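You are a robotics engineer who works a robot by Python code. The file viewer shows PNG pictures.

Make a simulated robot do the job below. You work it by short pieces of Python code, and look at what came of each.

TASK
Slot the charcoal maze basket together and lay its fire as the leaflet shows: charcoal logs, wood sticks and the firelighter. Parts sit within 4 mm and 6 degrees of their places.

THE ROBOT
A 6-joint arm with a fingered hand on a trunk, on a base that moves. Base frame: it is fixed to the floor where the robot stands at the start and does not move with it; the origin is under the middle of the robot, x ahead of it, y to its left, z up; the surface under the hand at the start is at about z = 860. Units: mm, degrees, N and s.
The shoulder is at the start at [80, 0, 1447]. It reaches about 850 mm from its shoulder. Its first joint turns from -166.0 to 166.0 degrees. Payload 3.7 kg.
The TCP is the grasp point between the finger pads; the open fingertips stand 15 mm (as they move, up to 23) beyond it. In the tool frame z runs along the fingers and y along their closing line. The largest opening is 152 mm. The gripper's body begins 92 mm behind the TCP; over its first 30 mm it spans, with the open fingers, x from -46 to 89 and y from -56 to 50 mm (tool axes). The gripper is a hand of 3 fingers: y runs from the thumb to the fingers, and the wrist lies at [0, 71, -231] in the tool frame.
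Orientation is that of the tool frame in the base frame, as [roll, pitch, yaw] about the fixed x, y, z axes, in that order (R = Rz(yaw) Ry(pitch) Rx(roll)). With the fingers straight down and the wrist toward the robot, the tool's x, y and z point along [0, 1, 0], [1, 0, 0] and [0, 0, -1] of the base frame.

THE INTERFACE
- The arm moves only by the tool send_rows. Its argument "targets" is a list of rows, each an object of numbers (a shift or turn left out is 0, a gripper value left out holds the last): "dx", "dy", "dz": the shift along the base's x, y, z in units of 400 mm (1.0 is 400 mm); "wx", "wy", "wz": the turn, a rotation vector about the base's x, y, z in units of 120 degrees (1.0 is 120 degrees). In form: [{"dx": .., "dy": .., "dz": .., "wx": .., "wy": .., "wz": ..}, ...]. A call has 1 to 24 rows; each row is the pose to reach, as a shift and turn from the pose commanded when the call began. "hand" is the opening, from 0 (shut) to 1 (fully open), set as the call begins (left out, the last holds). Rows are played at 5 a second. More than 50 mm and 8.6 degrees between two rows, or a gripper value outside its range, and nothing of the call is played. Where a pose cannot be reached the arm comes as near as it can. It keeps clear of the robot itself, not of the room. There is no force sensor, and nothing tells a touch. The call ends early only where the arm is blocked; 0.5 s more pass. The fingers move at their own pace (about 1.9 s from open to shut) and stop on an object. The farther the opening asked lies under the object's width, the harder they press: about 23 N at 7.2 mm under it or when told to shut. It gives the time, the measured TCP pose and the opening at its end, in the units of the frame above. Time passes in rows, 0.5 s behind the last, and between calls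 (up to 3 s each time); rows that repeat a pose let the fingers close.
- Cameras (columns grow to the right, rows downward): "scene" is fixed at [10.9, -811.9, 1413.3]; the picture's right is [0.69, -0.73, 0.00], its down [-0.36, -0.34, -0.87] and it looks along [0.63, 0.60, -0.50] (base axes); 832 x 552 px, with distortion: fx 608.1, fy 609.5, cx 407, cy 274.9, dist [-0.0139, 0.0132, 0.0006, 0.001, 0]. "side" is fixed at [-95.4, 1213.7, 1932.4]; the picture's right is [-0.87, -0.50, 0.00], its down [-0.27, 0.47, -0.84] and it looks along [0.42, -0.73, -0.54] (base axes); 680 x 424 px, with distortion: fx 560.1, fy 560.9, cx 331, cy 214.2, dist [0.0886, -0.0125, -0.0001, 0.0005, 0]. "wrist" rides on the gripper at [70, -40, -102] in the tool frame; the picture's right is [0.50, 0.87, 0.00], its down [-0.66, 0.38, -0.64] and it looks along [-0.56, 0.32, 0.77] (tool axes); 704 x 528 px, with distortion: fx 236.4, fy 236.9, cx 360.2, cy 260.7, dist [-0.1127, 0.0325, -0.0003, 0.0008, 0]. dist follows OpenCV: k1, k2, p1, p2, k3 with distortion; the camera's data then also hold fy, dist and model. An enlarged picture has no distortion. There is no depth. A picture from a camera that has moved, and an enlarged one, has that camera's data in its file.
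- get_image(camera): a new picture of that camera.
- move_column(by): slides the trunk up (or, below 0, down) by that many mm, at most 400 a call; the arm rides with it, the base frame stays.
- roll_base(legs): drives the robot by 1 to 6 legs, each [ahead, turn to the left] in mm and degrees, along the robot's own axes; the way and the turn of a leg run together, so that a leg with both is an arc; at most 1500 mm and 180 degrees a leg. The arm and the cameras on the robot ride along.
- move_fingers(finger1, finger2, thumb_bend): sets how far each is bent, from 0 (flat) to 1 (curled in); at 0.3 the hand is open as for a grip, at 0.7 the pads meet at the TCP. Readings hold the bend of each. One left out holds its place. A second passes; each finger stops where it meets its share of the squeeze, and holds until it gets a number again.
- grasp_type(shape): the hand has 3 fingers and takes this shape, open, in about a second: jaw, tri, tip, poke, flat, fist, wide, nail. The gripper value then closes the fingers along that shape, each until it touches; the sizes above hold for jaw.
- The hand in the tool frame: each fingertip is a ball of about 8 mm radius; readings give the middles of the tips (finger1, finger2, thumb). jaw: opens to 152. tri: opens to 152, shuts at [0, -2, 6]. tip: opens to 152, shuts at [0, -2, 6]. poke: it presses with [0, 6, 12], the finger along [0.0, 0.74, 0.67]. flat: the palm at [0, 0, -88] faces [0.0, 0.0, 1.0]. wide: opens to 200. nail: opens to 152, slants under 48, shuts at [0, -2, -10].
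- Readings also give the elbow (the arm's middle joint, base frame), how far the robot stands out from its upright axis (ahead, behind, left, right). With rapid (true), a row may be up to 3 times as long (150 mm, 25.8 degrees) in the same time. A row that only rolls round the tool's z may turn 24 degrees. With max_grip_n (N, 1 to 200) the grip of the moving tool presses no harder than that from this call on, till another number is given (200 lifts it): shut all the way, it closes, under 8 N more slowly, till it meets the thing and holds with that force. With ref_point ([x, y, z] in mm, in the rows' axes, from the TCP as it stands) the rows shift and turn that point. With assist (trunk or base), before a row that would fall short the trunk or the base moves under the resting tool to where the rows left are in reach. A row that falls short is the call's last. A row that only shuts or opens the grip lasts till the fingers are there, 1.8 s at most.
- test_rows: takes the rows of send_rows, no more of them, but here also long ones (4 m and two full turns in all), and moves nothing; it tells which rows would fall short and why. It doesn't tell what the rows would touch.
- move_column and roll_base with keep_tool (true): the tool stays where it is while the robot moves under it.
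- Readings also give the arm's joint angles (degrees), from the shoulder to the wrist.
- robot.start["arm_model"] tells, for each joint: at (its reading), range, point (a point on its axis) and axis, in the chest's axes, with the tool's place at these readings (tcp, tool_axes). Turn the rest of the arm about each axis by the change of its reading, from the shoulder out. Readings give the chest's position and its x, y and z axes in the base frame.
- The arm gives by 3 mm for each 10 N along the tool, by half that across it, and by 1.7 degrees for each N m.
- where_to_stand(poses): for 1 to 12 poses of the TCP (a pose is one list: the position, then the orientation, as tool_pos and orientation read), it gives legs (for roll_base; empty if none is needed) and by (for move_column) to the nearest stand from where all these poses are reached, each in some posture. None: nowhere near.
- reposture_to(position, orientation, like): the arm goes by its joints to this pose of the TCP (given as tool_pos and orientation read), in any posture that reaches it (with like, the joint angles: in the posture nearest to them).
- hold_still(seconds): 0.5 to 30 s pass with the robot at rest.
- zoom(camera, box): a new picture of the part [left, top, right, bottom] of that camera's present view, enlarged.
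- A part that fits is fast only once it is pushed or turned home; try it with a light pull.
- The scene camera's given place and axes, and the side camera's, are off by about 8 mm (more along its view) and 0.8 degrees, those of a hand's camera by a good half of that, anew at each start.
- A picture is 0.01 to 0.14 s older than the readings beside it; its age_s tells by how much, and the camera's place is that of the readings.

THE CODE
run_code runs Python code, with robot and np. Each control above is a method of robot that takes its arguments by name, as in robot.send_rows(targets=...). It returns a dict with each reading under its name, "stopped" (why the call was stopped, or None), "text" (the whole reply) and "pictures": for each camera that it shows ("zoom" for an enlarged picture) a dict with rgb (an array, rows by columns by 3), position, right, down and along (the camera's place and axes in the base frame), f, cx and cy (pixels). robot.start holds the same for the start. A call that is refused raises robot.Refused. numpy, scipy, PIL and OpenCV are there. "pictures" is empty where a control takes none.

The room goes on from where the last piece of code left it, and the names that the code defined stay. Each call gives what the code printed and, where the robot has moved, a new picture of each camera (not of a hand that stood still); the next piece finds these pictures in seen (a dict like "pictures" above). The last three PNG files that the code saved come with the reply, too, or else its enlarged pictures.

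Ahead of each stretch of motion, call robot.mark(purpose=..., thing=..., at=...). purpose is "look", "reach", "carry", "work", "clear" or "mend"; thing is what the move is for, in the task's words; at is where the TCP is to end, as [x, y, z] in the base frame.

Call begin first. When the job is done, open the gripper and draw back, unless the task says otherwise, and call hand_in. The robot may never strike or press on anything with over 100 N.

Request:
begin()

```text
The code runs in /workdir/runs/start0.
time: 0.0
tool_pos: [523.7, -111.0, 922.4]
orientation: [180.0, 0.0, 90.0]
width: 152.2
shape: jaw
bend: [0.3, 0.3, 0.3]
fingertips: [[73.0, 42.5, 6.3], [-73.5, 42.2, 5.8], [0.0, -83.1, 5.9]]
joint angles: [12.1, 49.3, 0.0, 26.8, -8.6, -115.2, -13.0]
elbow: [351.9, -58.5, 1254.3]
trunk travel left (down, up): [-807.0, 33.0]
robot x, y, heading: [-1.0, -3.4, 0.1]
stands out: [652.0, 268.0, 304.0, 304.0]
chest position: [-0.2, -0.1, 1447.0]
chest axes: [[1.0, 0.0, 0.0], [0.0, 1.0, 0.0], [0.0, 0.0, 1.0]]
at 0 s; pictures: scene, wrist, side
```

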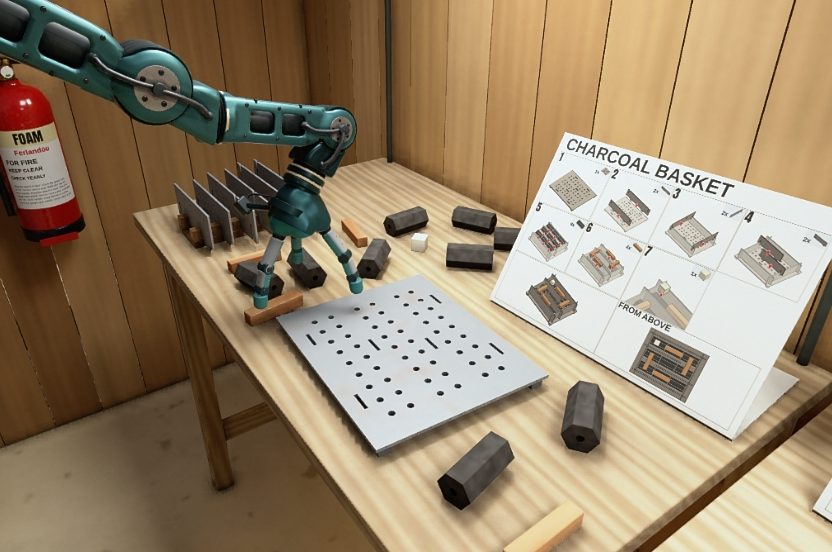

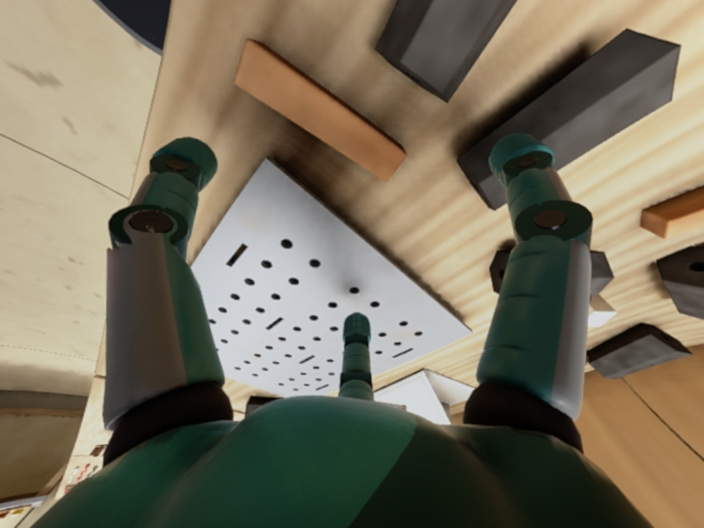

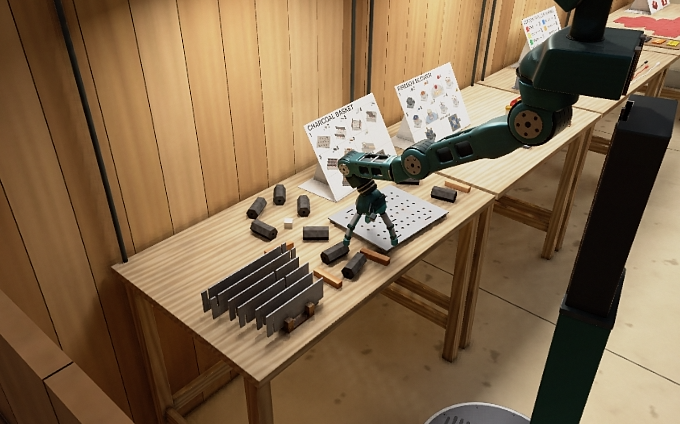

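```python
from PIL import Image
import cv2
def save(p,name):
    Image.fromarray(p['rgb']).save(name)
r=robot.zoom(camera='scene',box=[480,120,832,450]); save(r['pictures']['zoom'],'z0.png')
print({k:v for k,v in r['pictures']['zoom'].items() if k!='rgb'}, r['pictures']['zoom']['rgb'].shape)
print(r['text'])
print(robot.start.keys())
print(robot.start['arm_model'])
for c,p in robot.start['pictures'].items(): print(c,{k:v for k,v in p.items() if k!='rgb'})
```

```text
{'position': array([  10.9, -811.9, 1413.3]), 'right': array([ 0.6863, -0.7273,  0.    ]), 'down': array([-0.3612, -0.3409, -0.8679]), 'along': array([ 0.6312,  0.5957, -0.4967]), 'f': 1014.3, 'cx': 115.8, 'cy': 258.6, 'age_s': 0.084} (550, 832, 3)
1.67 times; it has an f, cx and cy of its own
dict_keys(['stopped', 'text', 'time', 'tool_pos', 'orientation', 'width', 'shape', 'bend', 'fingertips', 'joint angles', 'elbow', 'trunk travel left (down, up)', 'robot x, y, heading', 'stands out', 'chest position', 'chest axes', 'pictures', 'arm_model'])
{'at': [12.13, 49.26, 0.0, 26.79, -8.59, -115.17, -13.03], 'range': [[-164.0, 164.0], [-66.0, 124.0], [0.0, 0.0], [2.0, 147.0], [-164.0, 164.0], [-115.0, 55.0], [-172.0, 172.0]], 'point': [[79.9, 0.1, 98.3], [79.9, 0.1, 0.1], [155.8, -16.2, -66.8], [355.1, -59.1, -196.1], [426.3, -74.4, -250.3], [595.2, -110.7, -293.2], [550.2, -110.7, -346.8]], 'axis': [[0.0, 0.0, -1.0], [-0.2102, -0.9777, 0.0], [0.0, 0.0, 0.0], [-0.2102, -0.9777, 0.0], [0.9488, -0.204, -0.241], [-0.1727, -0.9743, 0.145], [-0.6428, -0.0001, -0.7661]], 'slides': [False, False, False, False, False, False, False], 'tcp': [524.5, -110.7, -523.8], 'tool_axes': [[-0.0001, 1.0, 0.0], [1.0, 0.0001, 0.0], [0.0, 0.0, -1.0]]}
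scene {'position': array([  10.9, -811.9, 1413.3]), 'right': array([ 0.6863, -0.7273,  0.    ]), 'down': array([-0.3612, -0.3409, -0.8679]), 'along': array([ 0.6312,  0.5957, -0.4967]), 'f': 608.1, 'cx': 407.0, 'cy': 274.9, 'fy': 609.5, 'dist': array([-0.0139,  0.0132,  0.0006,  0.001 ,  0.    ]), 'model': 'radial', 'age_s': 0.084}
wrist {'position': array([ 483.7,  -40. , 1024.8]), 'right': array([ 0.8658,  0.5005, -0.    ]), 'down': array([ 0.3829, -0.6624,  0.6438]), 'along': array([ 0.3222, -0.5575, -0.7652]), 'f': 236.4, 'cx': 360.2, 'cy': 260.7, 'fy': 236.9, 'dist': array([-0.1127,  0.0325, -0.0003,  0.0008,  0.    ]), 'model': 'radial', 'age_s': 0.088}
side {'position': array([ -95.4, 1213.7, 1932.4]), 'right': array([-0.8682, -0.4962,  0.    ]), 'down': array([-0.2679,  0.4688, -0.8417]), 'along': array([ 0.4176, -0.7308, -0.5399]), 'f': 560.1, 'cx': 331.0, 'cy': 214.2, 'fy': 560.9, 'dist': array([ 0.0886, -0.0125, -0.0001,  0.0005,  0.    ]), 'model': 'radial', 'age_s': 0.094}
at 0 s; pictures: z0.png
```

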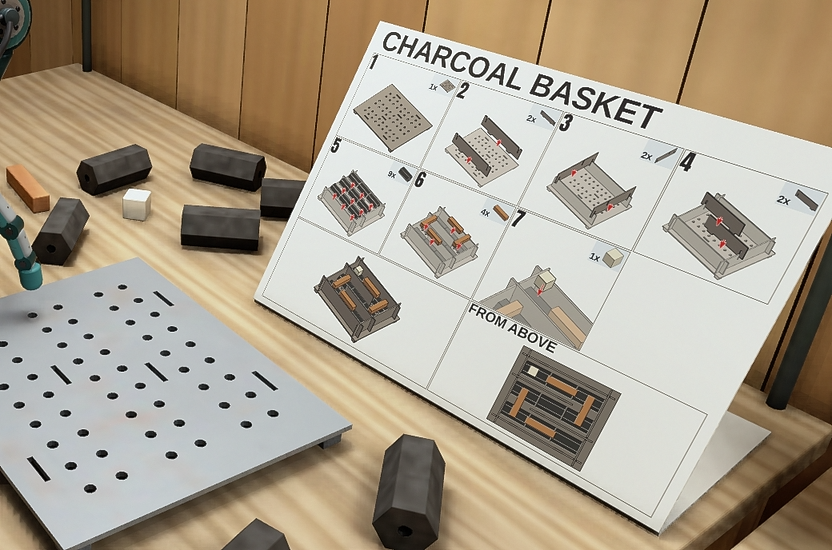

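```python
def zoom(cam,box,name=None):
    r=robot.zoom(camera=cam,box=box); p=r['pictures']['zoom']
    if name: save(p,name)
    return p
L={}
L[1]=zoom('scene',[540,150,678,242],'z1.png')
L[2]=zoom('scene',[655,185,793,277],'z2.png')
L[3]=zoom('scene',[700,205,832,297],'z3.png')
```

```text
at 0 s; pictures: z1.png, z2.png, z3.png
```

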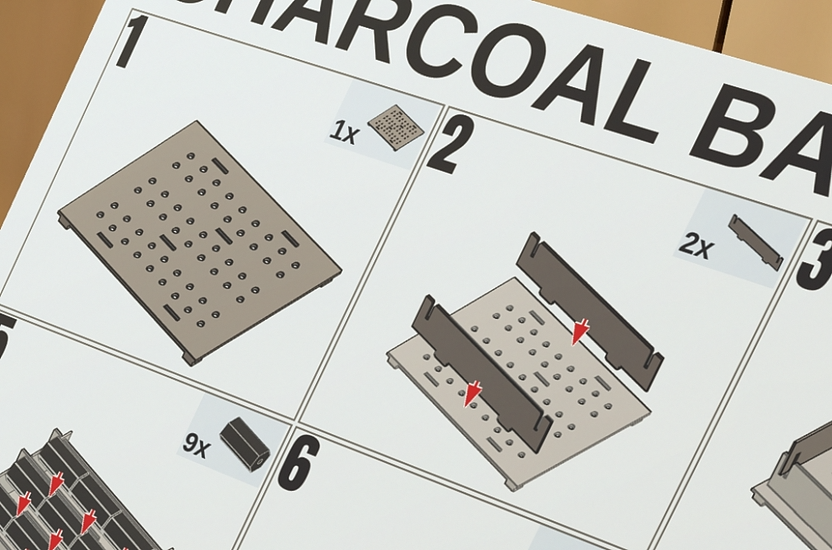

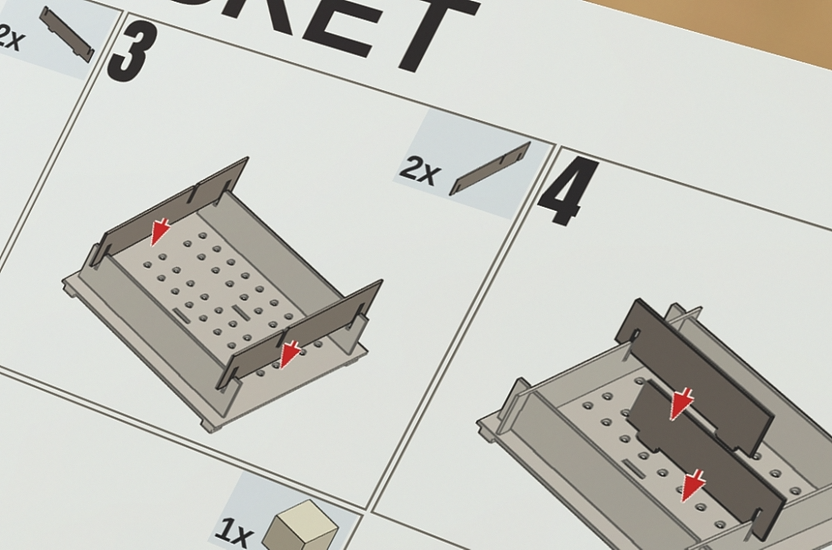

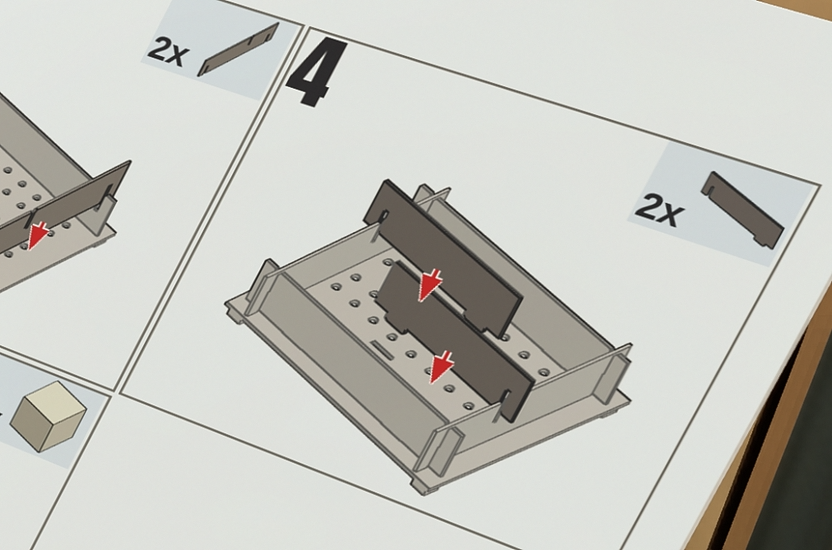

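```python
L[4]=zoom('scene',[515,200,653,292],'z1.png')
L[5]=zoom('scene',[600,315,738,407],'z2.png')
L[6]=zoom('scene',[605,245,743,337],'z3.png')
```

```text
at 0 s; pictures: z1.png, z2.png, z3.png
```

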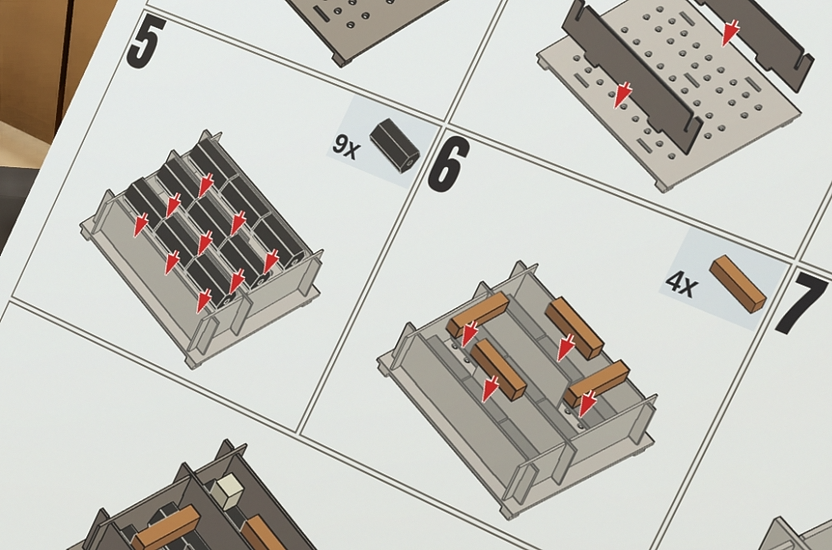

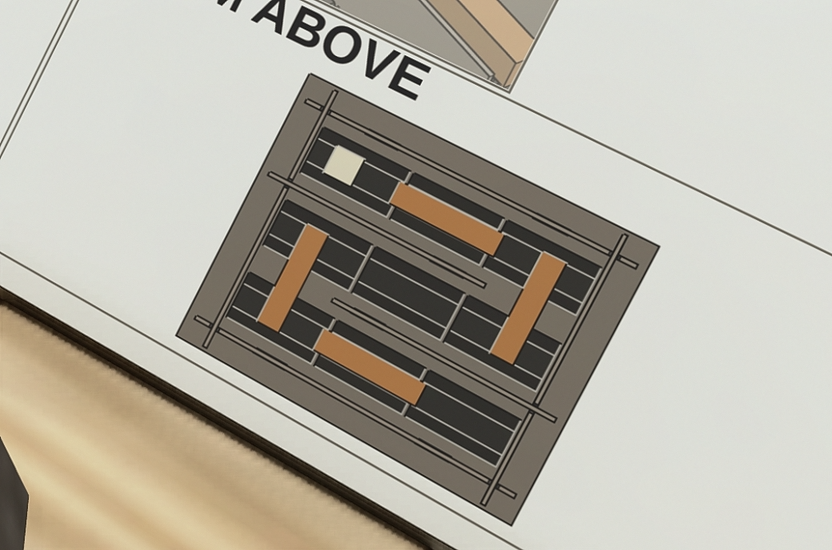

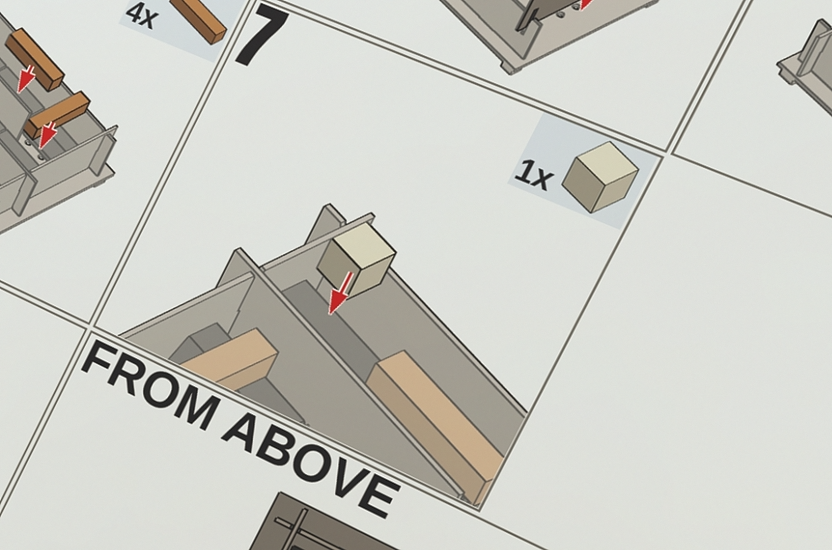

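```python
L[7]=zoom('scene',[490,250,628,342],'z1.png')
Z={}
Z['rack_s']=zoom('scene',[160,140,325,250+0],'z2.png')
Z['rack_d']=zoom('side',[190,235,350,345],'z3.png')
```

```text
at 0 s; pictures: z1.png, z2.png, z3.png
```

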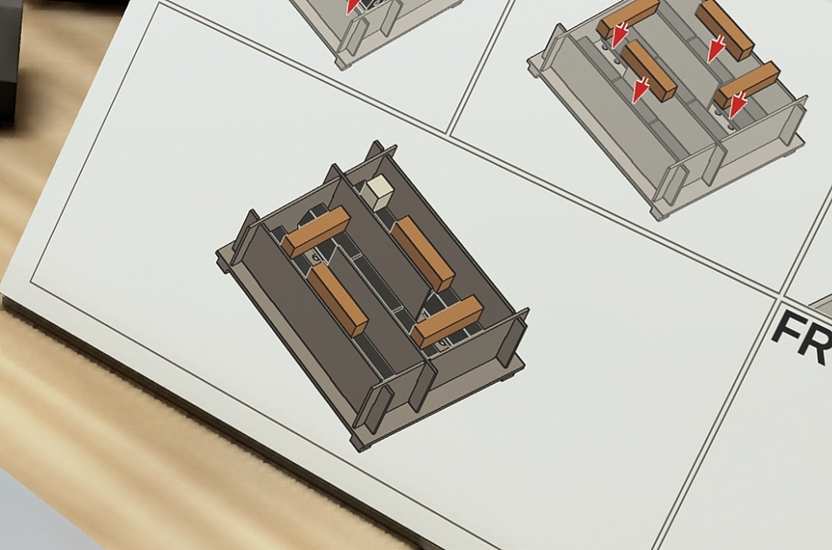

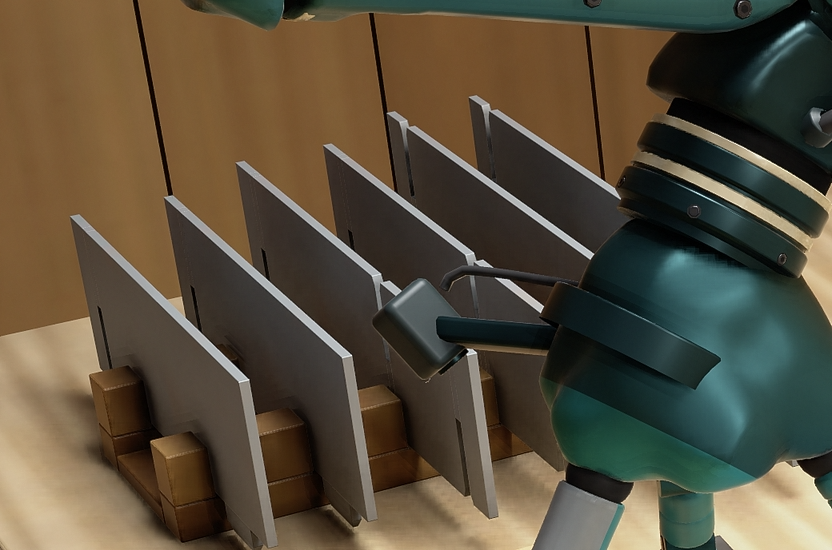

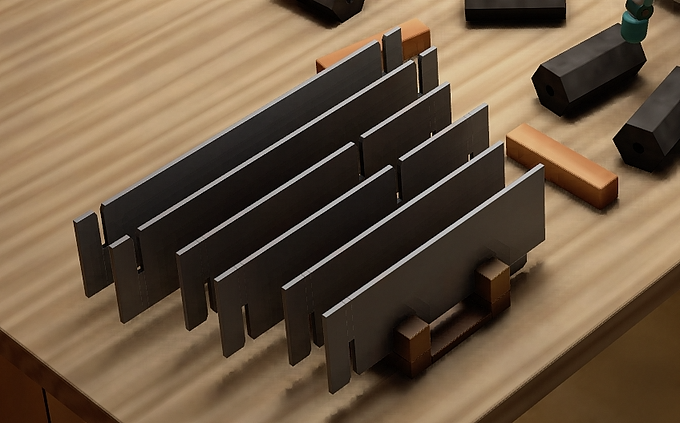

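```python
Z['base_s']=zoom('scene',[265,268,555,460],'z1.png')
Z['base_d']=zoom('side',[320,170,470,265],'z2.png')
Z['logs_d']=zoom('side',[235,170,405,290],'z3.png')
for k in Z: print(k,Z[k]['f'],Z[k]['cx'],Z[k]['cy'],Z[k]['rgb'].shape)
```

```text
rack_s 3034.5 1239.4 674.3 (550, 832, 3)
rack_d 2168.1 574.5 -80.0 (423, 680, 3)
base_s 1742.5 407.7 20.0 (550, 832, 3)
base_d 2502.4 55.7 196.9 (423, 680, 3)
logs_d 1981.9 378.6 155.9 (423, 680, 3)
at 0 s; pictures: z1.png, z2.png, z3.png
```

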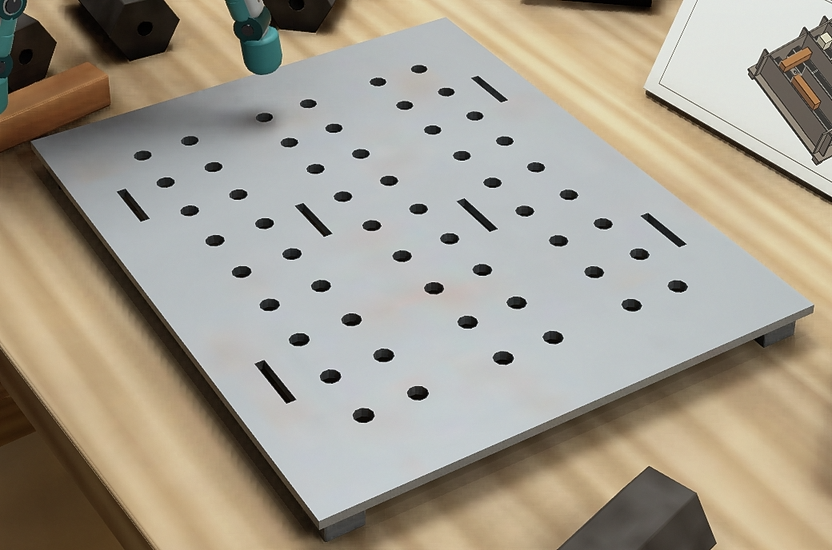

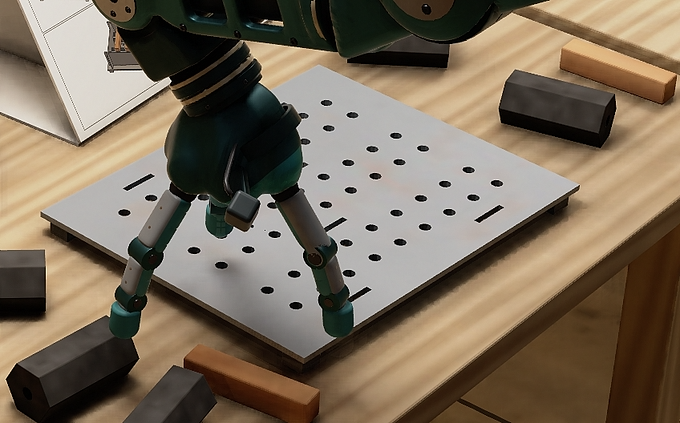

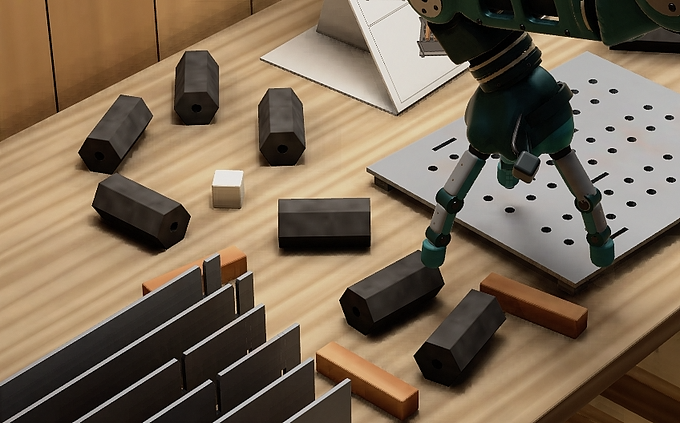

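```python
from scipy.spatial.transform import Rotation as Rot
from scipy.optimize import least_squares
import pickle
np.set_printoptions(precision=2,suppress=True,linewidth=150)
CORR={'scene':np.zeros(6),'side':np.zeros(6),'wrist':np.zeros(6)}
def zoom(cam,box,name=None):
    r=robot.zoom(camera=cam,box=[float(b) for b in box]); p=r['pictures']['zoom']; p['cam']=cam
    if name: save(p,name)
    return p
for k,c in [('rack_s','scene'),('rack_d','side'),('base_s','scene'),('base_d','side'),('logs_d','side')]: Z[k]['cam']=c
for k in L: L[k]['cam']='scene'
S0=robot.start['pictures']
for c in S0: S0[c]['cam']=c
def campose(p,corr=None):
    c=(corr or CORR)[p['cam']]
    R=np.array([p['right'],p['down'],p['along']]).T
    u,s,vt=np.linalg.svd(R); R=u@vt
    return np.array(p['position'])+R@c[:3], R@Rot.from_rotvec(np.radians(c[3:])).as_matrix()
def proj(p,X,corr=None):
    o,R=campose(p,corr); X=np.asarray(X,float); q=(X-o)@R
    x=q[...,0]/q[...,2]; y=q[...,1]/q[...,2]
    if 'dist' in p:
        k1,k2,p1,p2,k3=p['dist']; r2=x*x+y*y; g=1+k1*r2+k2*r2**2+k3*r2**3
        x,y=x*g+2*p1*x*y+p2*(r2+2*x*x), y*g+p1*(r2+2*y*y)+2*p2*x*y
    return np.stack([p['f']*x+p['cx'],p.get('fy',p['f'])*y+p['cy']],-1)
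def ray(p,uv,corr=None):
    o,R=campose(p,corr); uv=np.asarray(uv,float)
    x=(uv[...,0]-p['cx'])/p['f']; y=(uv[...,1]-p['cy'])/p.get('fy',p['f'])
    if 'dist' in p:
        k1,k2,p1,p2,k3=p['dist']; x0,y0=x,y
        for i in range(40):
            r2=x*x+y*y; g=1+k1*r2+k2*r2**2+k3*r2**3
            x,y=(x0-2*p1*x*y-p2*(r2+2*x*x))/g,(y0-p1*(r2+2*y*y)-2*p2*x*y)/g
    d=np.stack([x,y,np.ones_like(x)],-1)@R.T
    return o,d/np.linalg.norm(d,axis=-1,keepdims=True)
def onz(p,uv,z,corr=None):
    o,d=ray(p,uv,corr); return o+d*((z-o[2])/d[...,2])[...,None]
def onplane(p,uv,P,n):
    o,d=ray(p,uv); return o+d*(((np.asarray(P)-o)@n)/(d@n))[...,None]
def tri(*obs):
    A=np.zeros((3,3));b=np.zeros(3);rs=[]
    for p,uv in obs:
        o,d=ray(p,uv); M=np.eye(3)-np.outer(d,d); A+=M;b+=M@o; rs.append((o,M))
    X=np.linalg.solve(A,b); return X,[round(float(np.linalg.norm(M@(X-o))),2) for o,M in rs]
for a,b in [((32,142),(304,358)),((445,18),(41,213)),((814,307),(318,66)),((321,524),(579,186))]:
    print(tri((Z['base_s'],a),(Z['base_d'],b)))
Z['w0']=zoom('wrist',[180,150,500,400],'z1.png')
Z['w0b']=zoom('wrist',[130,20,570,330],'z2.png')
print(Z['w0']['f'],Z['w0']['cx'],Z['w0']['cy'],Z['w0']['rgb'].shape)
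```

```text
(array([ 455.82, -111.1 ,  879.56]), [5.03, 5.03])
(array([ 713.84, -183.2 ,  878.54]), [3.51, 3.51])
(array([ 627.01, -501.38,  877.34]), [1.97, 1.97])
(array([ 367.69, -428.95,  877.62]), [3.26, 3.26])
456.0 397.9 230.9 (525, 704, 3)
at 0 s; pictures: z1.png, z2.png
```

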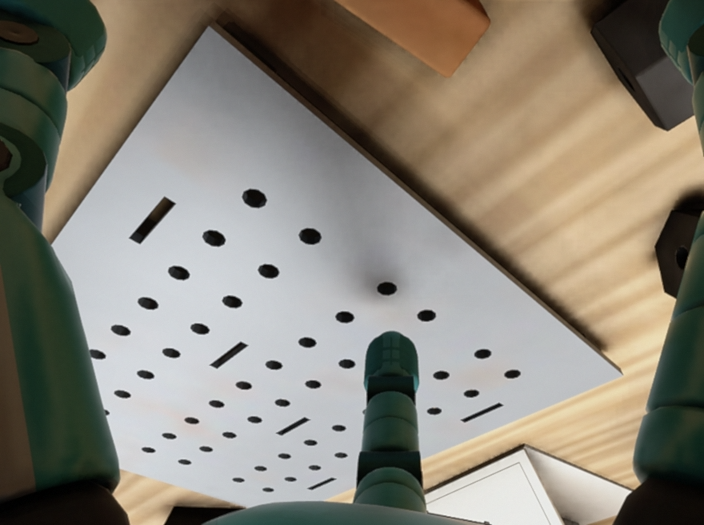

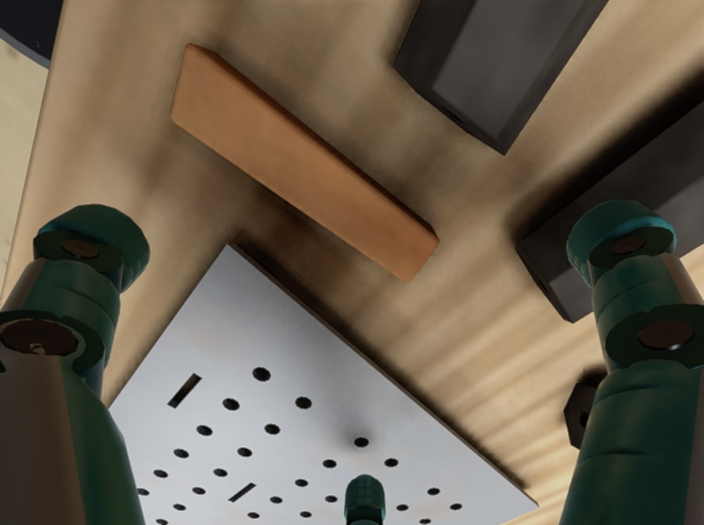

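```python
from scipy import ndimage as ndi
def blobs(p,amin=15,amax=3000,k=41,rel=0.55):
    g=p['rgb'].astype(float).mean(2)
    bg=cv2.morphologyEx(cv2.GaussianBlur(g,(0,0),1),cv2.MORPH_CLOSE,cv2.getStructuringElement(cv2.MORPH_ELLIPSE,(k,k)))
    m=(g<rel*bg)&(bg>70)
    lab,n=ndi.label(m); out=[]
    for i,sl in enumerate(ndi.find_objects(lab)):
        mm=lab==i+1; a=mm.sum()
        if a<amin or a>amax: continue
        md=ndi.binary_dilation(mm,iterations=2)
        w=np.clip((0.85-g/bg)/0.5,0,1)*md
        ys,xs=np.nonzero(w); ww=w[ys,xs]
        out.append((np.sum(xs*ww)/ww.sum(),np.sum(ys*ww)/ww.sum(),a))
    return np.array(out)
bs=blobs(Z['base_s'])
P=onz(Z['base_s'],bs[:,:2],877)
cs=onz(Z['base_s'],[(32,142),(445,18),(814,307),(321,524)],877); print(cs)
c0=cs.mean(0); eu=(cs[0]+cs[1]-cs[2]-cs[3]); eu/=np.linalg.norm(eu); ev=np.array([eu[1],-eu[0],0])
print(c0,eu,ev, [(round((c-c0)@eu,1),round((c-c0)@ev,1)) for c in cs])
uv=np.c_[(P-c0)@eu,(P-c0)@ev,bs[:,2]]
uv=uv[(abs(uv[:,0])<160)&(abs(uv[:,1])<130)]
print(uv[np.lexsort((uv[:,0],np.round(uv[:,1]/8)))])
```

```text
[[ 451.47 -110.93  877.  ]
 [ 710.18 -183.84  877.  ]
 [ 624.44 -501.72  877.  ]
 [ 364.21 -429.42  877.  ]]
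[ 537.57 -306.48  877.  ] [0.26 0.96 0.  ] [ 0.96 -0.26  0.  ] [(np.float64(166.1), np.float64(-134.4)), (np.float64(163.6), np.float64(134.4)), (np.float64(-165.6), np.float64(135.0)), (np.float64(-164.1), np.float64(-135.0))]
[[ -77.25 -110.84  516.  ]
 [  82.67 -110.79  339.  ]
 [-117.23  -87.7   253.  ]
 [ -87.18  -87.7   225.  ]
 [ -57.08  -87.67  210.  ]
 [ -27.15  -87.71  191.  ]
 [   2.86  -87.69  182.  ]
 [  32.82  -87.68  162.  ]
 [  62.78  -87.68  149.  ]
 [  92.66  -87.69  138.  ]
 [ 122.54  -87.69  126.  ]
 [-117.44  -59.51  238.  ]
 [ -87.37  -59.53  215.  ]
 [ -57.36  -59.51  201.  ]
 [ -27.36  -59.54  185.  ]
 [   2.57  -59.6   169.  ]
 [  32.6   -59.54  160.  ]
 [  62.49  -59.59  144.  ]
 [  92.4   -59.59  136.  ]
 [ 122.27  -59.55  121.  ]
 [  22.12  -36.49  351.  ]
 [-117.84  -13.26  219.  ]
 [ -87.8   -13.3   207.  ]
 [ -57.7   -13.28  183.  ]
 [ -27.77  -13.35  167.  ]
 [   2.21  -13.38  157.  ]
 [  32.08  -13.46  145.  ]
 [  62.04  -13.41  141.  ]
 [  92.02  -13.42  127.  ]
 [ 121.59  -13.87  128.  ]
 [-118.03   14.88  206.  ]
 [ -87.98   14.83  190.  ]
 [ -58.01   14.79  179.  ]
 [ -27.98   14.78  161.  ]
 [   1.98   14.74  147.  ]
 [  31.85   14.68  140.  ]
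 [  61.81   14.64  133.  ]
 [  91.61   14.55  120.  ]
 [ 121.54   14.56  110.  ]
 [ -18.45   37.83  344.  ]
 [-118.36   61.09  190.  ]
 [ -88.34   61.02  178.  ]
 [ -58.33   60.98  162.  ]
 [ -28.42   60.92  153.  ]
 [   1.51   60.81  143.  ]
 [  31.46   60.78  131.  ]
 [  61.38   60.77  119.  ]
 [  91.24   60.69  116.  ]
 [ 121.11   60.63  106.  ]
 [-118.63   89.2   181.  ]
 [ -88.61   89.1   170.  ]
 [ -58.58   89.02  156.  ]
 [ -28.66   88.99  146.  ]
 [   1.33   88.94  136.  ]
 [  31.17   88.84  125.  ]
 [  61.1    88.76  115.  ]
 [  90.99   88.72  106.  ]
 [ 120.86   88.67  103.  ]
 [ -79.03  112.18  355.  ]
 [  80.51  111.76  240.  ]]
at 0 s; pictures: none, as the robot has not moved
```

```python
# base model
def grid(pu,a,b):
    return np.array([(pu*i,a*j+b*s) for j in (-1,0,1) for s in (-1,1) for i in range(-4,5)])
BP=np.array([537.57+2*0.26+0.7*0.96,-306.48+2*0.96-0.7*0.26,877,np.degrees(np.arctan2(eu[1],eu[0]))-0.45,30,74.3,14.1])
def b2w(uvw,B=None):
    B=BP if B is None else B
    uvw=np.asarray(uvw,float); t=np.radians(B[3]); EU=np.array([np.cos(t),np.sin(t),0]); EV=np.array([EU[1],-EU[0],0])
    w=uvw[...,2:3] if uvw.shape[-1]==3 else 0
    return B[:3]+uvw[...,0:1]*EU+uvw[...,1:2]*EV+w*np.array([0,0,1.])
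def w2b(X,B=None):
    B=BP if B is None else B
    t=np.radians(B[3]); EU=np.array([np.cos(t),np.sin(t),0]); EV=np.array([EU[1],-EU[0],0])
    d=np.asarray(X,float)-B[:3]; return np.stack([d@EU,d@EV,d[...,2]],-1)
def draw(p,pts=None,segs=None,name='z1.png',col=(255,0,0),img=None,r=2):
    im=(p['rgb'] if img is None else img).copy()
    if pts is not None:
        for q in proj(p,np.asarray(pts,float)).reshape(-1,2):
            if np.all(np.abs(q)<5000): cv2.circle(im,(int(round(q[0]*16)),int(round(q[1]*16))),r*16,col,1,cv2.LINE_AA,4)
    if segs is not None:
        o,R=campose(p)
        for s in segs:
            s=np.asarray(s,float)
            if np.any((s-o)@R[:,2]<5): continue
            q=proj(p,s)
            if np.all(np.abs(q)<20000): cv2.polylines(im,[np.round(q*16).astype(np.int32)],False,col,1,cv2.LINE_AA,4)
    if name: Image.fromarray(im).save(name)
    return im
G=b2w(grid(*BP[4:]))
draw(Z['base_s'],G,name='z1.png');draw(Z['base_d'],G,name='z2.png');draw(Z['w0'],G,name='z3.png')
```

```text
at 0 s; pictures: z1.png, z2.png, z3.png
```

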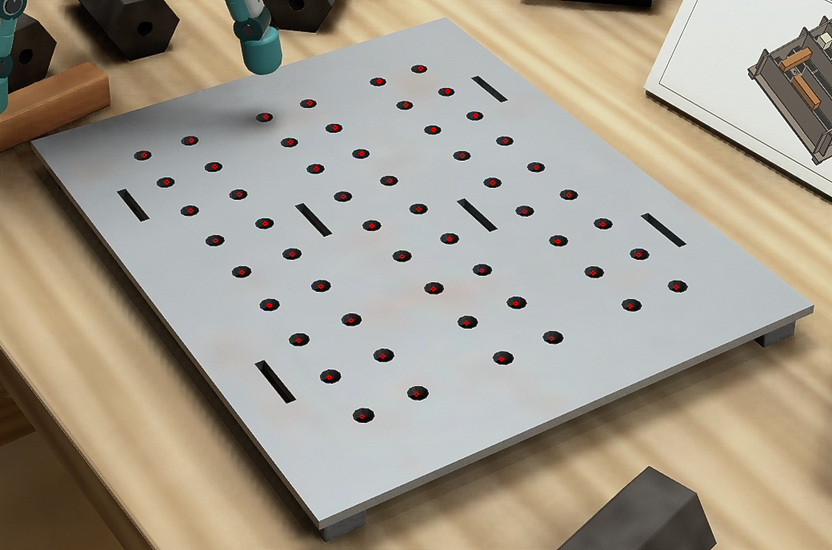

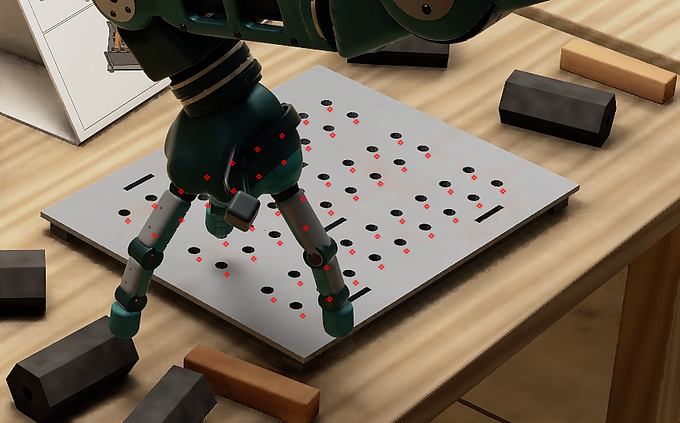

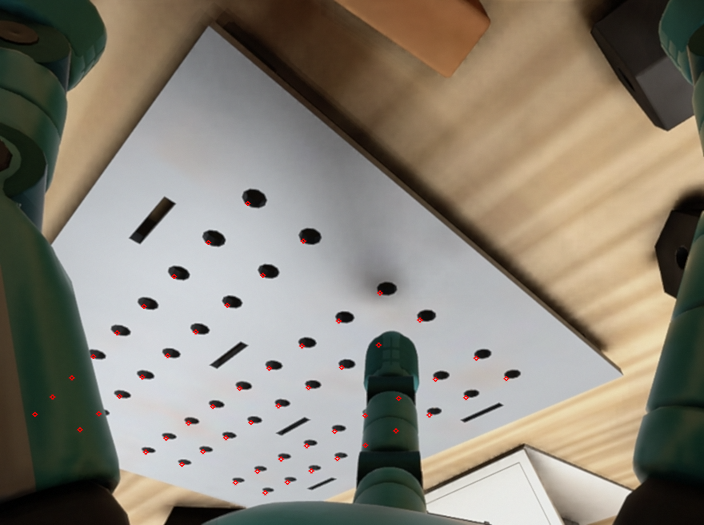

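```python
def match(p,off=(0,0),tol=6,**kw):
    bl=blobs(p,**kw); G=b2w(grid(*BP[4:])); q=proj(p,G)+np.array(off)
    o,R=campose(p); out=[]
    for i in range(len(G)):
        if len(bl)==0: break
        d=np.linalg.norm(bl[:,:2]-q[i],axis=1); j=d.argmin()
        # expected area
        v=G[i]-o; D=np.linalg.norm(v); cz=(v@R[:,2])/D
        Aexp=np.pi*25*(p['f']/D)**2*abs(v[2])/D/cz**3
        if d[j]<tol: out.append((i,bl[j,0],bl[j,1],bl[j,2]/Aexp))
    return np.array(out)
HO=[]
m=match(Z['base_s']); print(len(m),m[:,3]); HO.append((Z['base_s'],m))
m=match(Z['base_d'],off=(-5,-7),tol=6); print(len(m),m[:,3]); HO.append((Z['base_d'],m))
m=match(Z['w0'],off=(2,-2),tol=7); print(len(m),m[:,3]); HO.append((Z['w0'],m))
Z['rack_s2']=zoom('scene',[165,150,303,242],'z1.png')
Z['rack_d2']=zoom('side',[195,270,308,340],'z2.png')
Z['rack_d3']=zoom('side',[245,235,358,305],'z3.png')
```

```text
54 [0.91 0.88 0.9  0.88 0.91 0.88 0.87 0.87 0.85 0.9  0.89 0.9  0.9  0.88 0.9  0.88 0.89 0.85 0.9  0.92 0.88 0.87 0.88 0.88 0.92 0.89 0.96 0.88 0.88
 0.9  0.87 0.86 0.88 0.9  0.87 0.85 0.88 0.89 0.87 0.89 0.9  0.88 0.86 0.89 0.87 0.88 0.89 0.88 0.89 0.89 0.87 0.86 0.85 0.88]
37 [0.87 0.81 0.87 0.84 0.85 0.85 0.85 0.86 0.84 0.87 0.89 0.84 0.82 0.83 0.82 0.85 0.81 0.86 0.87 0.89 0.85 0.87 0.86 0.91 0.86 0.84 0.88 0.84 0.86
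 0.86 0.81 0.71 0.67 0.89 2.46 0.85 0.84]
44 [0.71 0.83 0.82 0.84 0.86 0.88 0.74 0.78 0.78 0.79 0.84 0.84 0.86 0.69 0.73 0.73 0.73 0.75 0.78 0.81 0.81 0.89 0.69 0.7  0.7  0.73 0.72 0.75 0.77
 0.83 0.66 0.69 0.67 0.69 0.75 0.78 0.8  0.67 0.64 0.67 0.72 0.73 0.75 0.77]
at 0 s; pictures: z1.png, z2.png, z3.png
```

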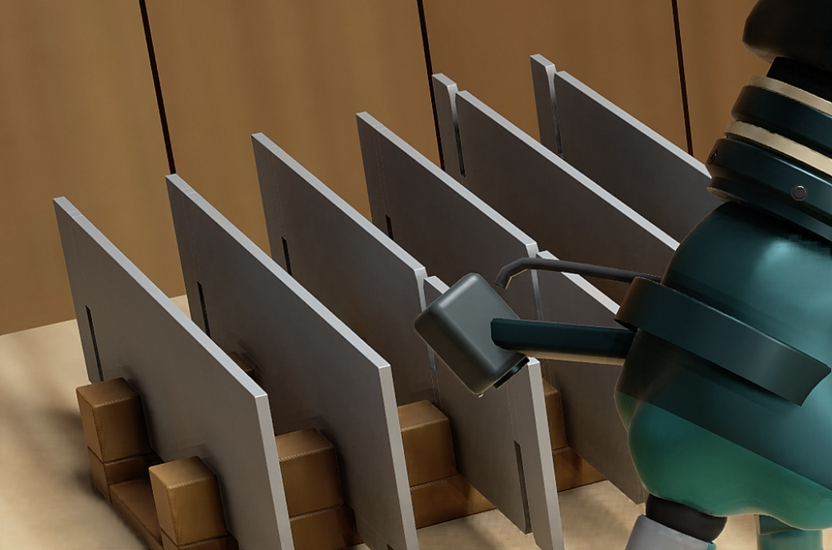

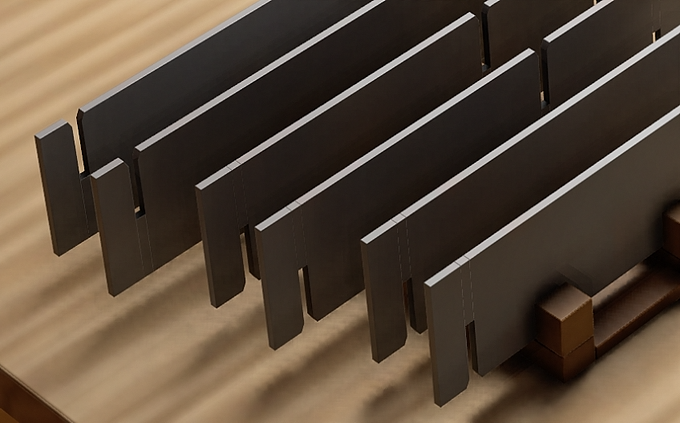

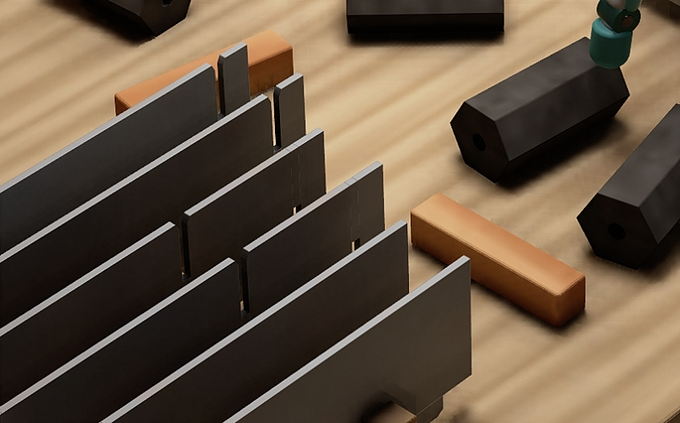

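```python
HO[1]=(HO[1][0],HO[1][1][(HO[1][1][:,3]>0.78)&(HO[1][1][:,3]<1)])
PTS={ 'D1p':[(Z['rack_s2'],(59,198)),(Z['rack_d2'],(428,284))],
'D2p':[(Z['rack_s2'],(171,175)),(Z['rack_d2'],(364,241))],
'E1p':[(Z['rack_s2'],(257,133.5)),(Z['rack_d2'],(259,228))],
'E2p':[(Z['rack_s2'],(362,113)),(Z['rack_d2'],(199,187))],
'S1p':[(Z['rack_s2'],(438,73.5)),(Z['rack_d2'],(95,176))],
'S2p':[(Z['rack_s2'],(535,55)),(Z['rack_d2'],(38,136))],
'D1m':[(Z['rack_s2'],(262,396)),(Z['rack_d3'],(467,257))],
'D2m':[(Z['rack_s2'],(384,365)),(Z['rack_d3'],(404,222))],
'E1m':[(Z['rack_s2'],(534,360)),(Z['rack_d3'],(379,162))],}
EXTRA=[]   # functions of corr giving residuals
def BA(verbose=True,pitch_sd=0.3):
    global BP,CORR,PX
    names=list(PTS); X0=np.array([tri(*PTS[n])[0] for n in names])
    # per-pose wrist noise
    keys=[]
    def key(p): return tuple(np.round(p['position'],1)) if p['cam']=='wrist' else None
    for p,m in HO: 
        if key(p) and key(p) not in keys: keys.append(key(p))
    for n in names:
        for p,uv in PTS[n]:
            if key(p) and key(p) not in keys: keys.append(key(p))
    def un(x):
        return {'scene':x[0:6],'side':x[6:12],'wrist':x[12:18]},x[18:25],x[25:25+3*len(names)].reshape(-1,3),x[25+3*len(names):].reshape(-1,6)
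    def cc(p,c,N):
        if key(p): return {'wrist':c['wrist']+N[keys.index(key(p))]}
        return c
    def res(x,parts=False):
        c,B,X,N=un(x); r=[]
        sd=np.array([4,4,8,.5,.5,.5])
        r+= [c['scene']/sd,c['side']/sd,c['wrist']/(sd*0.55),[(B[4]-30)/pitch_sd],(N/np.array([.3,.3,.3,.08,.08,.08])).ravel()]
        G=b2w(grid(*B[4:]),B); hs=[]
        for p,m in HO:
            e=(proj(p,G[m[:,0].astype(int)],cc(p,c,N))-m[:,1:3]); hs.append(np.sqrt((e**2).mean())); r.append(e.ravel()/0.4)
        ps={}
        for n,x_ in zip(names,X):
            for p,uv in PTS[n]:
                e=proj(p,x_,cc(p,c,N))-np.array(uv); r.append(e/1.2); ps.setdefault(n,[]).append(np.round(np.linalg.norm(e),1))
        for f in EXTRA: r.append(f(c,B,dict(zip(names,X))))
        if parts: return hs,ps
        return np.concatenate(r)
    x0=np.r_[CORR['scene'],CORR['side'],CORR['wrist'],BP,X0.ravel(),np.zeros(6*len(keys))]
    s=least_squares(res,x0,loss='soft_l1',f_scale=2,x_scale='jac')
    c,B,X,N=un(s.x); CORR={k:v.copy() for k,v in c.items()}; BP=B.copy(); PX=dict(zip(names,X))
    cov=np.linalg.inv(s.jac.T@s.jac); sd=np.sqrt(np.diag(cov))
    if verbose:
        for i,k in enumerate(CORR): print(k,CORR[k],'+-',sd[6*i:6*i+6])
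        print('BP',BP,'+-',sd[18:25]); hs,ps=res(s.x,True); print('holes rms',np.array(hs))
        for n in names: print(n,PX[n],[float(a) for a in ps[n]])
        print('N',N)
    return dict(zip(keys,N))
EXTRA.append(lambda c,B,X: np.array([X[a][2]-X[b][2] for a,b in [('D1p','D1m'),('D2p','D2m'),('E1p','E1m'),('D1p','D2p'),('E1p','E2p'),('S1p','S2p')]])/0.5)
BA();
for n,uv in dict(D1=(467,257),D2=(404,222),E1=(379,162),E2=(321,129),S1=(300,74),S2=(243,44)).items():
    a=PX[n+'p']; b=onz(Z['rack_d3'],uv,a[2]); d=a-b
    print(n,a,b,'len',np.linalg.norm(d).round(1),'ang',np.degrees(np.arctan2(d[1],d[0])).round(2),'mid',(a+b)/2)
```

```text
scene [-3.24  2.51  9.75  0.49  0.26  0.22] +- [3.38 2.79 4.81 0.04 0.15 0.08]
side [ 3.51  6.61 -8.84  0.12 -0.14  0.  ] +- [3.66 3.01 7.82 0.05 0.12 0.1 ]
wrist [ 1.02  4.01 -0.07 -0.36  0.07  0.27] +- [2.05 2.67 3.1  0.09 0.12 0.14]
BP [ 542.34 -302.06  881.68   74.19   29.93   73.68   13.94] +- [2.39 3.1  3.04 0.15 0.13 0.34 0.07]
holes rms [0.07 0.09 0.1 ]
D1p [566.41 385.38 947.55] [0.3, 0.5]
D2p [605.47 377.27 947.6 ] [0.3, 0.5]
E1p [649.48 392.96 947.8 ] [0.0, 0.0]
E2p [688.63 384.69 947.64] [0.2, 0.3]
S1p [732.8  401.57 947.79] [0.8, 0.8]
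S2p [771.81 393.54 947.73] [0.1, 0.1]
D1m [522.72 179.03 947.35] [0.3, 0.2]
D2m [561.66 171.45 947.55] [0.4, 0.7]
E1m [595.8  138.74 947.97] [0.7, 0.7]
N [[ 0.02  0.06 -0.   -0.03  0.01  0.02]]
D1 [566.41 385.38 947.55] [522.6  179.37 947.55] len 210.6 ang 77.99 mid [544.51 282.37 947.55]
D2 [605.47 377.27 947.6 ] [561.24 171.8  947.6 ] len 210.2 ang 77.85 mid [583.35 274.53 947.6 ]
E1 [649.48 392.96 947.8 ] [595.5  138.74 947.8 ] len 259.9 ang 78.01 mid [622.49 265.85 947.8 ]
E2 [688.63 384.69 947.64] [633.89 130.21 947.64] len 260.3 ang 77.86 mid [661.26 257.45 947.64]
S1 [732.8  401.57 947.79] [667.36  97.28 947.79] len 311.2 ang 77.86 mid [700.08 249.42 947.79]
S2 [771.81 393.54 947.73] [706.27  89.87 947.73] len 310.7 ang 77.82 mid [739.04 241.7  947.73]
at 0 s; pictures: none, as the robot has not moved
```

```python
Z['l1']=zoom('scene',[420,370,630,515],'z1.png')
Z['l2']=zoom('scene',[335,190,525,290],'z2.png')
Z['l3']=zoom('scene',[215,225,400,335],'z3.png')
```

```text
at 0 s; pictures: z1.png, z2.png, z3.png
```

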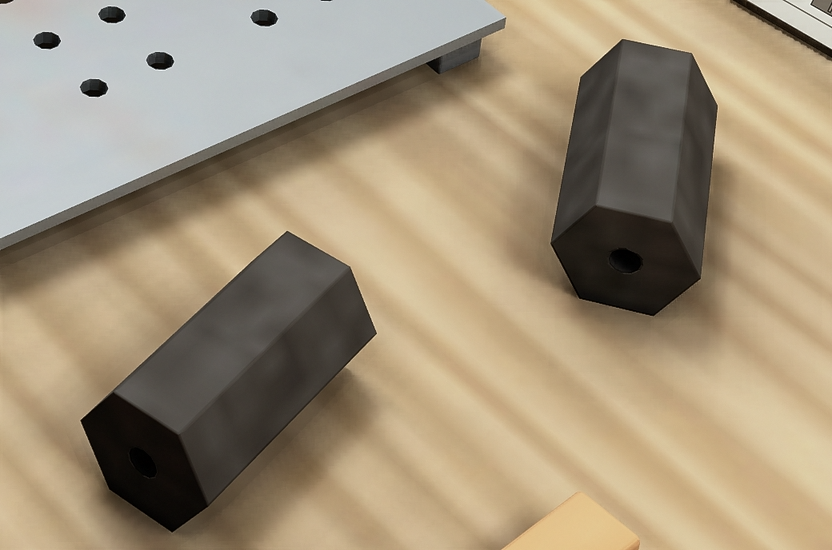

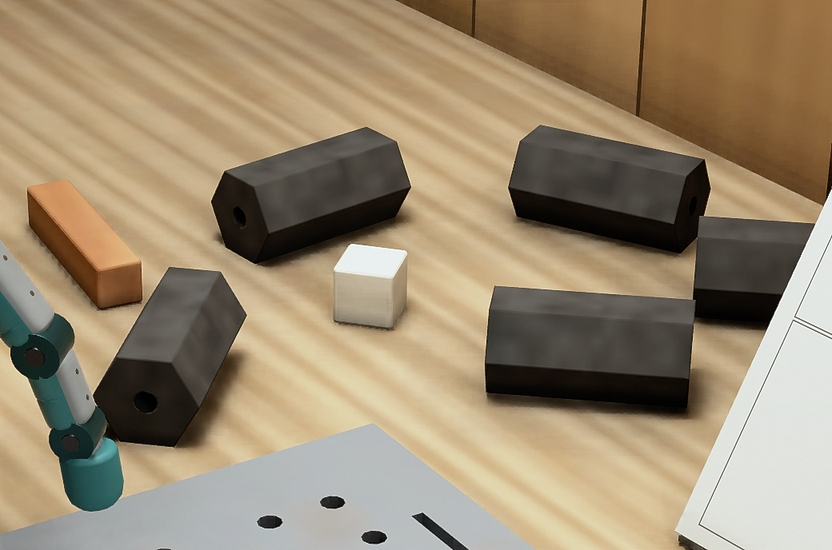

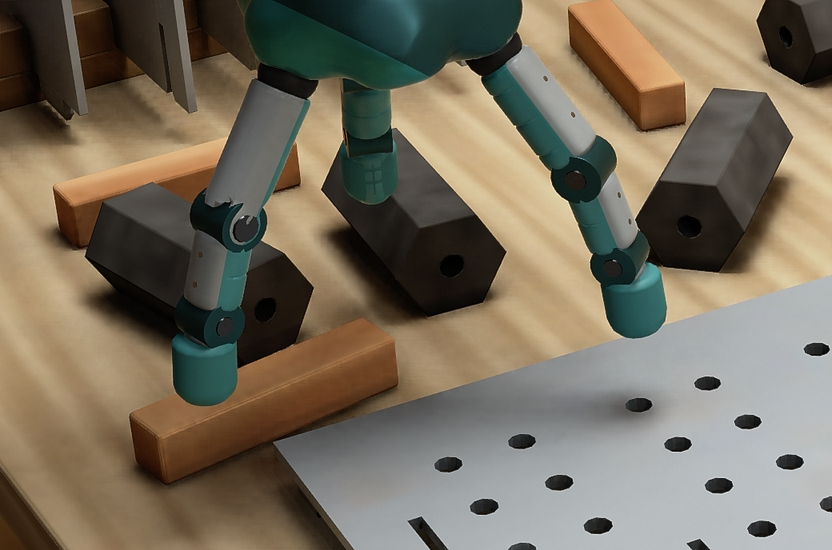

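```python
def hexv(x,y,yaw,R,Ln,zt):
    # returns [end(0 near=-axis,1 far)][k]; k: TL,TR,R,BR,BL,L as seen looking along +axis
    t=np.radians(yaw); a=np.array([np.cos(t),np.sin(t),0]); rgt=np.array([a[1],-a[0],0]); h=R*np.sqrt(3)/2
    c=np.array([x,y,zt+h]); sec=[(-.5*R,h),(.5*R,h),(R,0),(.5*R,-h),(-.5*R,-h),(-R,0)]
    return np.array([[c+e*Ln/2*a+s*rgt+np.array([0,0,w]) for s,w in sec] for e in (-1,1)])
def hexsegs(V): return [np.r_[V[0],V[0][:1]],np.r_[V[1],V[1][:1]]]+[V[:,k] for k in range(6)]
LO={'A':[(Z['l1'],0,k,q) for k,q in enumerate([(116,391),(179,433),(209,506),(173,532),(110,490),(81,421)])]+[(Z['l1'],1,0,(287,231)),(Z['l1'],1,1,(350,266)),(Z['l1'],1,2,(377,334))],
'B':[(Z['l1'],0,k,q) for k,q in enumerate([(597,206),(673,221),(701,279),(654,315),(579,298),(551,244)])]+[(Z['l1'],1,0,(623,39)),(Z['l1'],1,1,(692,53)),(Z['l1'],1,2,(718,106)),(Z['l1'],1,5,(581,77))],
'C':[(Z['l2'],0,k,q) for k,q in [(0,(141,358)),(1,(186,362)),(2,(200,409)),(3,(174,446)),(5,(95,397))]][1:]+[(Z['l2'],1,0,(169,267)),(Z['l2'],1,1,(220,271)),(Z['l2'],1,2,(246,315))]}
for n in 'AB':
    def f(x): 
        V=hexv(*x,864.); return np.concatenate([proj(p,V[e,k])-q for p,e,k,q in LO[n]])
    c=onz(LO[n][0][0],LO[n][0][3],900)
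    s=least_squares(f,[c[0],c[1],30,22,85]); print(n,s.x,np.abs(s.fun).max())
Z['l4']=zoom('side',[240,178,353,248],'z1.png')
Z['l5']=zoom('side',[305,230,418,300],'z2.png')
Z['l6']=zoom('side',[385,160,498,230],'z3.png')
```

```text
A [ 423.33 -528.75    1.48   22.86   84.84] 1.641428058517647
B [ 583.48 -572.99   23.78   22.81   85.01] 1.1248706224112652
at 0 s; pictures: z1.png, z2.png, z3.png
```

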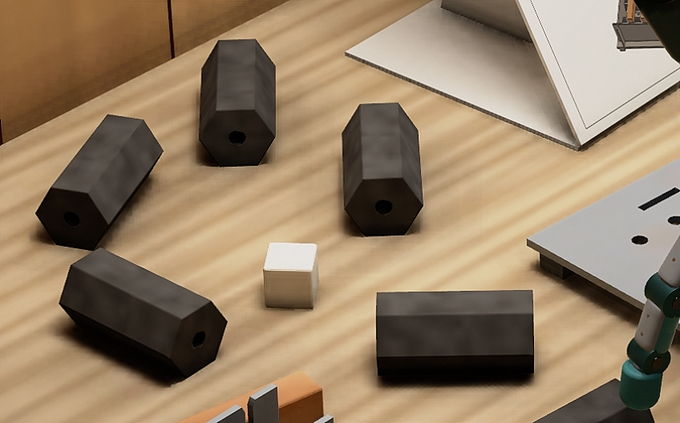

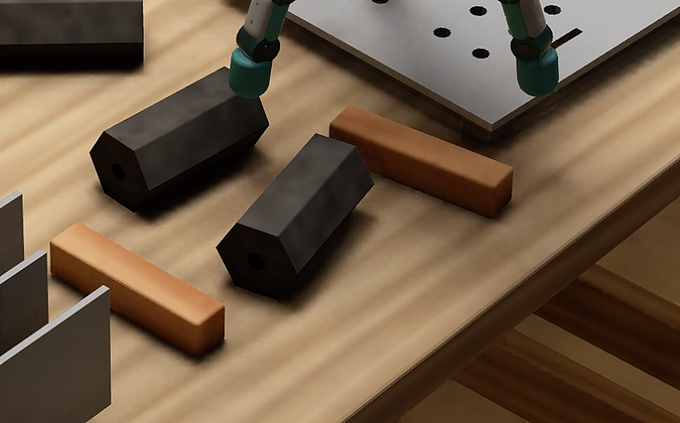

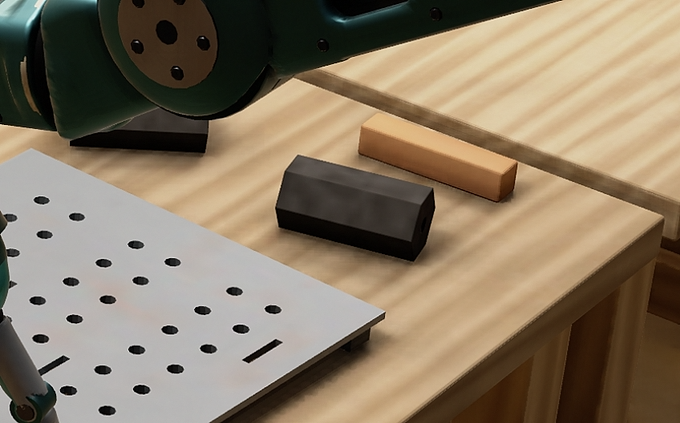

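```python
def Rof(o): return Rot.from_euler('xyz',o,degrees=True).as_matrix()
ST=robot.start
def tipsw(s): return np.array(s['tool_pos'])+np.array(s['fingertips'])@Rof(s['orientation']).T
def ballsegs(p,c,r=8):
    o,R=campose(p); d=(c-o)/np.linalg.norm(c-o); a=np.cross(d,[0.1,0.2,1]); a/=np.linalg.norm(a); b=np.cross(d,a)
    t=np.linspace(0,2*np.pi,40)[:,None]; return c+r*(np.cos(t)*a+np.sin(t)*b)
T=tipsw(ST); print(T)
Z['h1']=zoom('scene',[240,220,378,312]); Z['h2']=zoom('side',[325,185,438,255]); Z['h3']=zoom('wrist',[100,100,620,420])
for i,k in enumerate(['h1','h2','h3']): draw(Z[k],T,[ballsegs(Z[k],c) for c in T],name=f'z{i+1}.png')
```

```text
[[ 566.2  -38.   916.1]
 [ 565.9 -184.5  916.6]
 [ 440.6 -111.   916.5]]
at 0 s; pictures: z1.png, z2.png, z3.png
```

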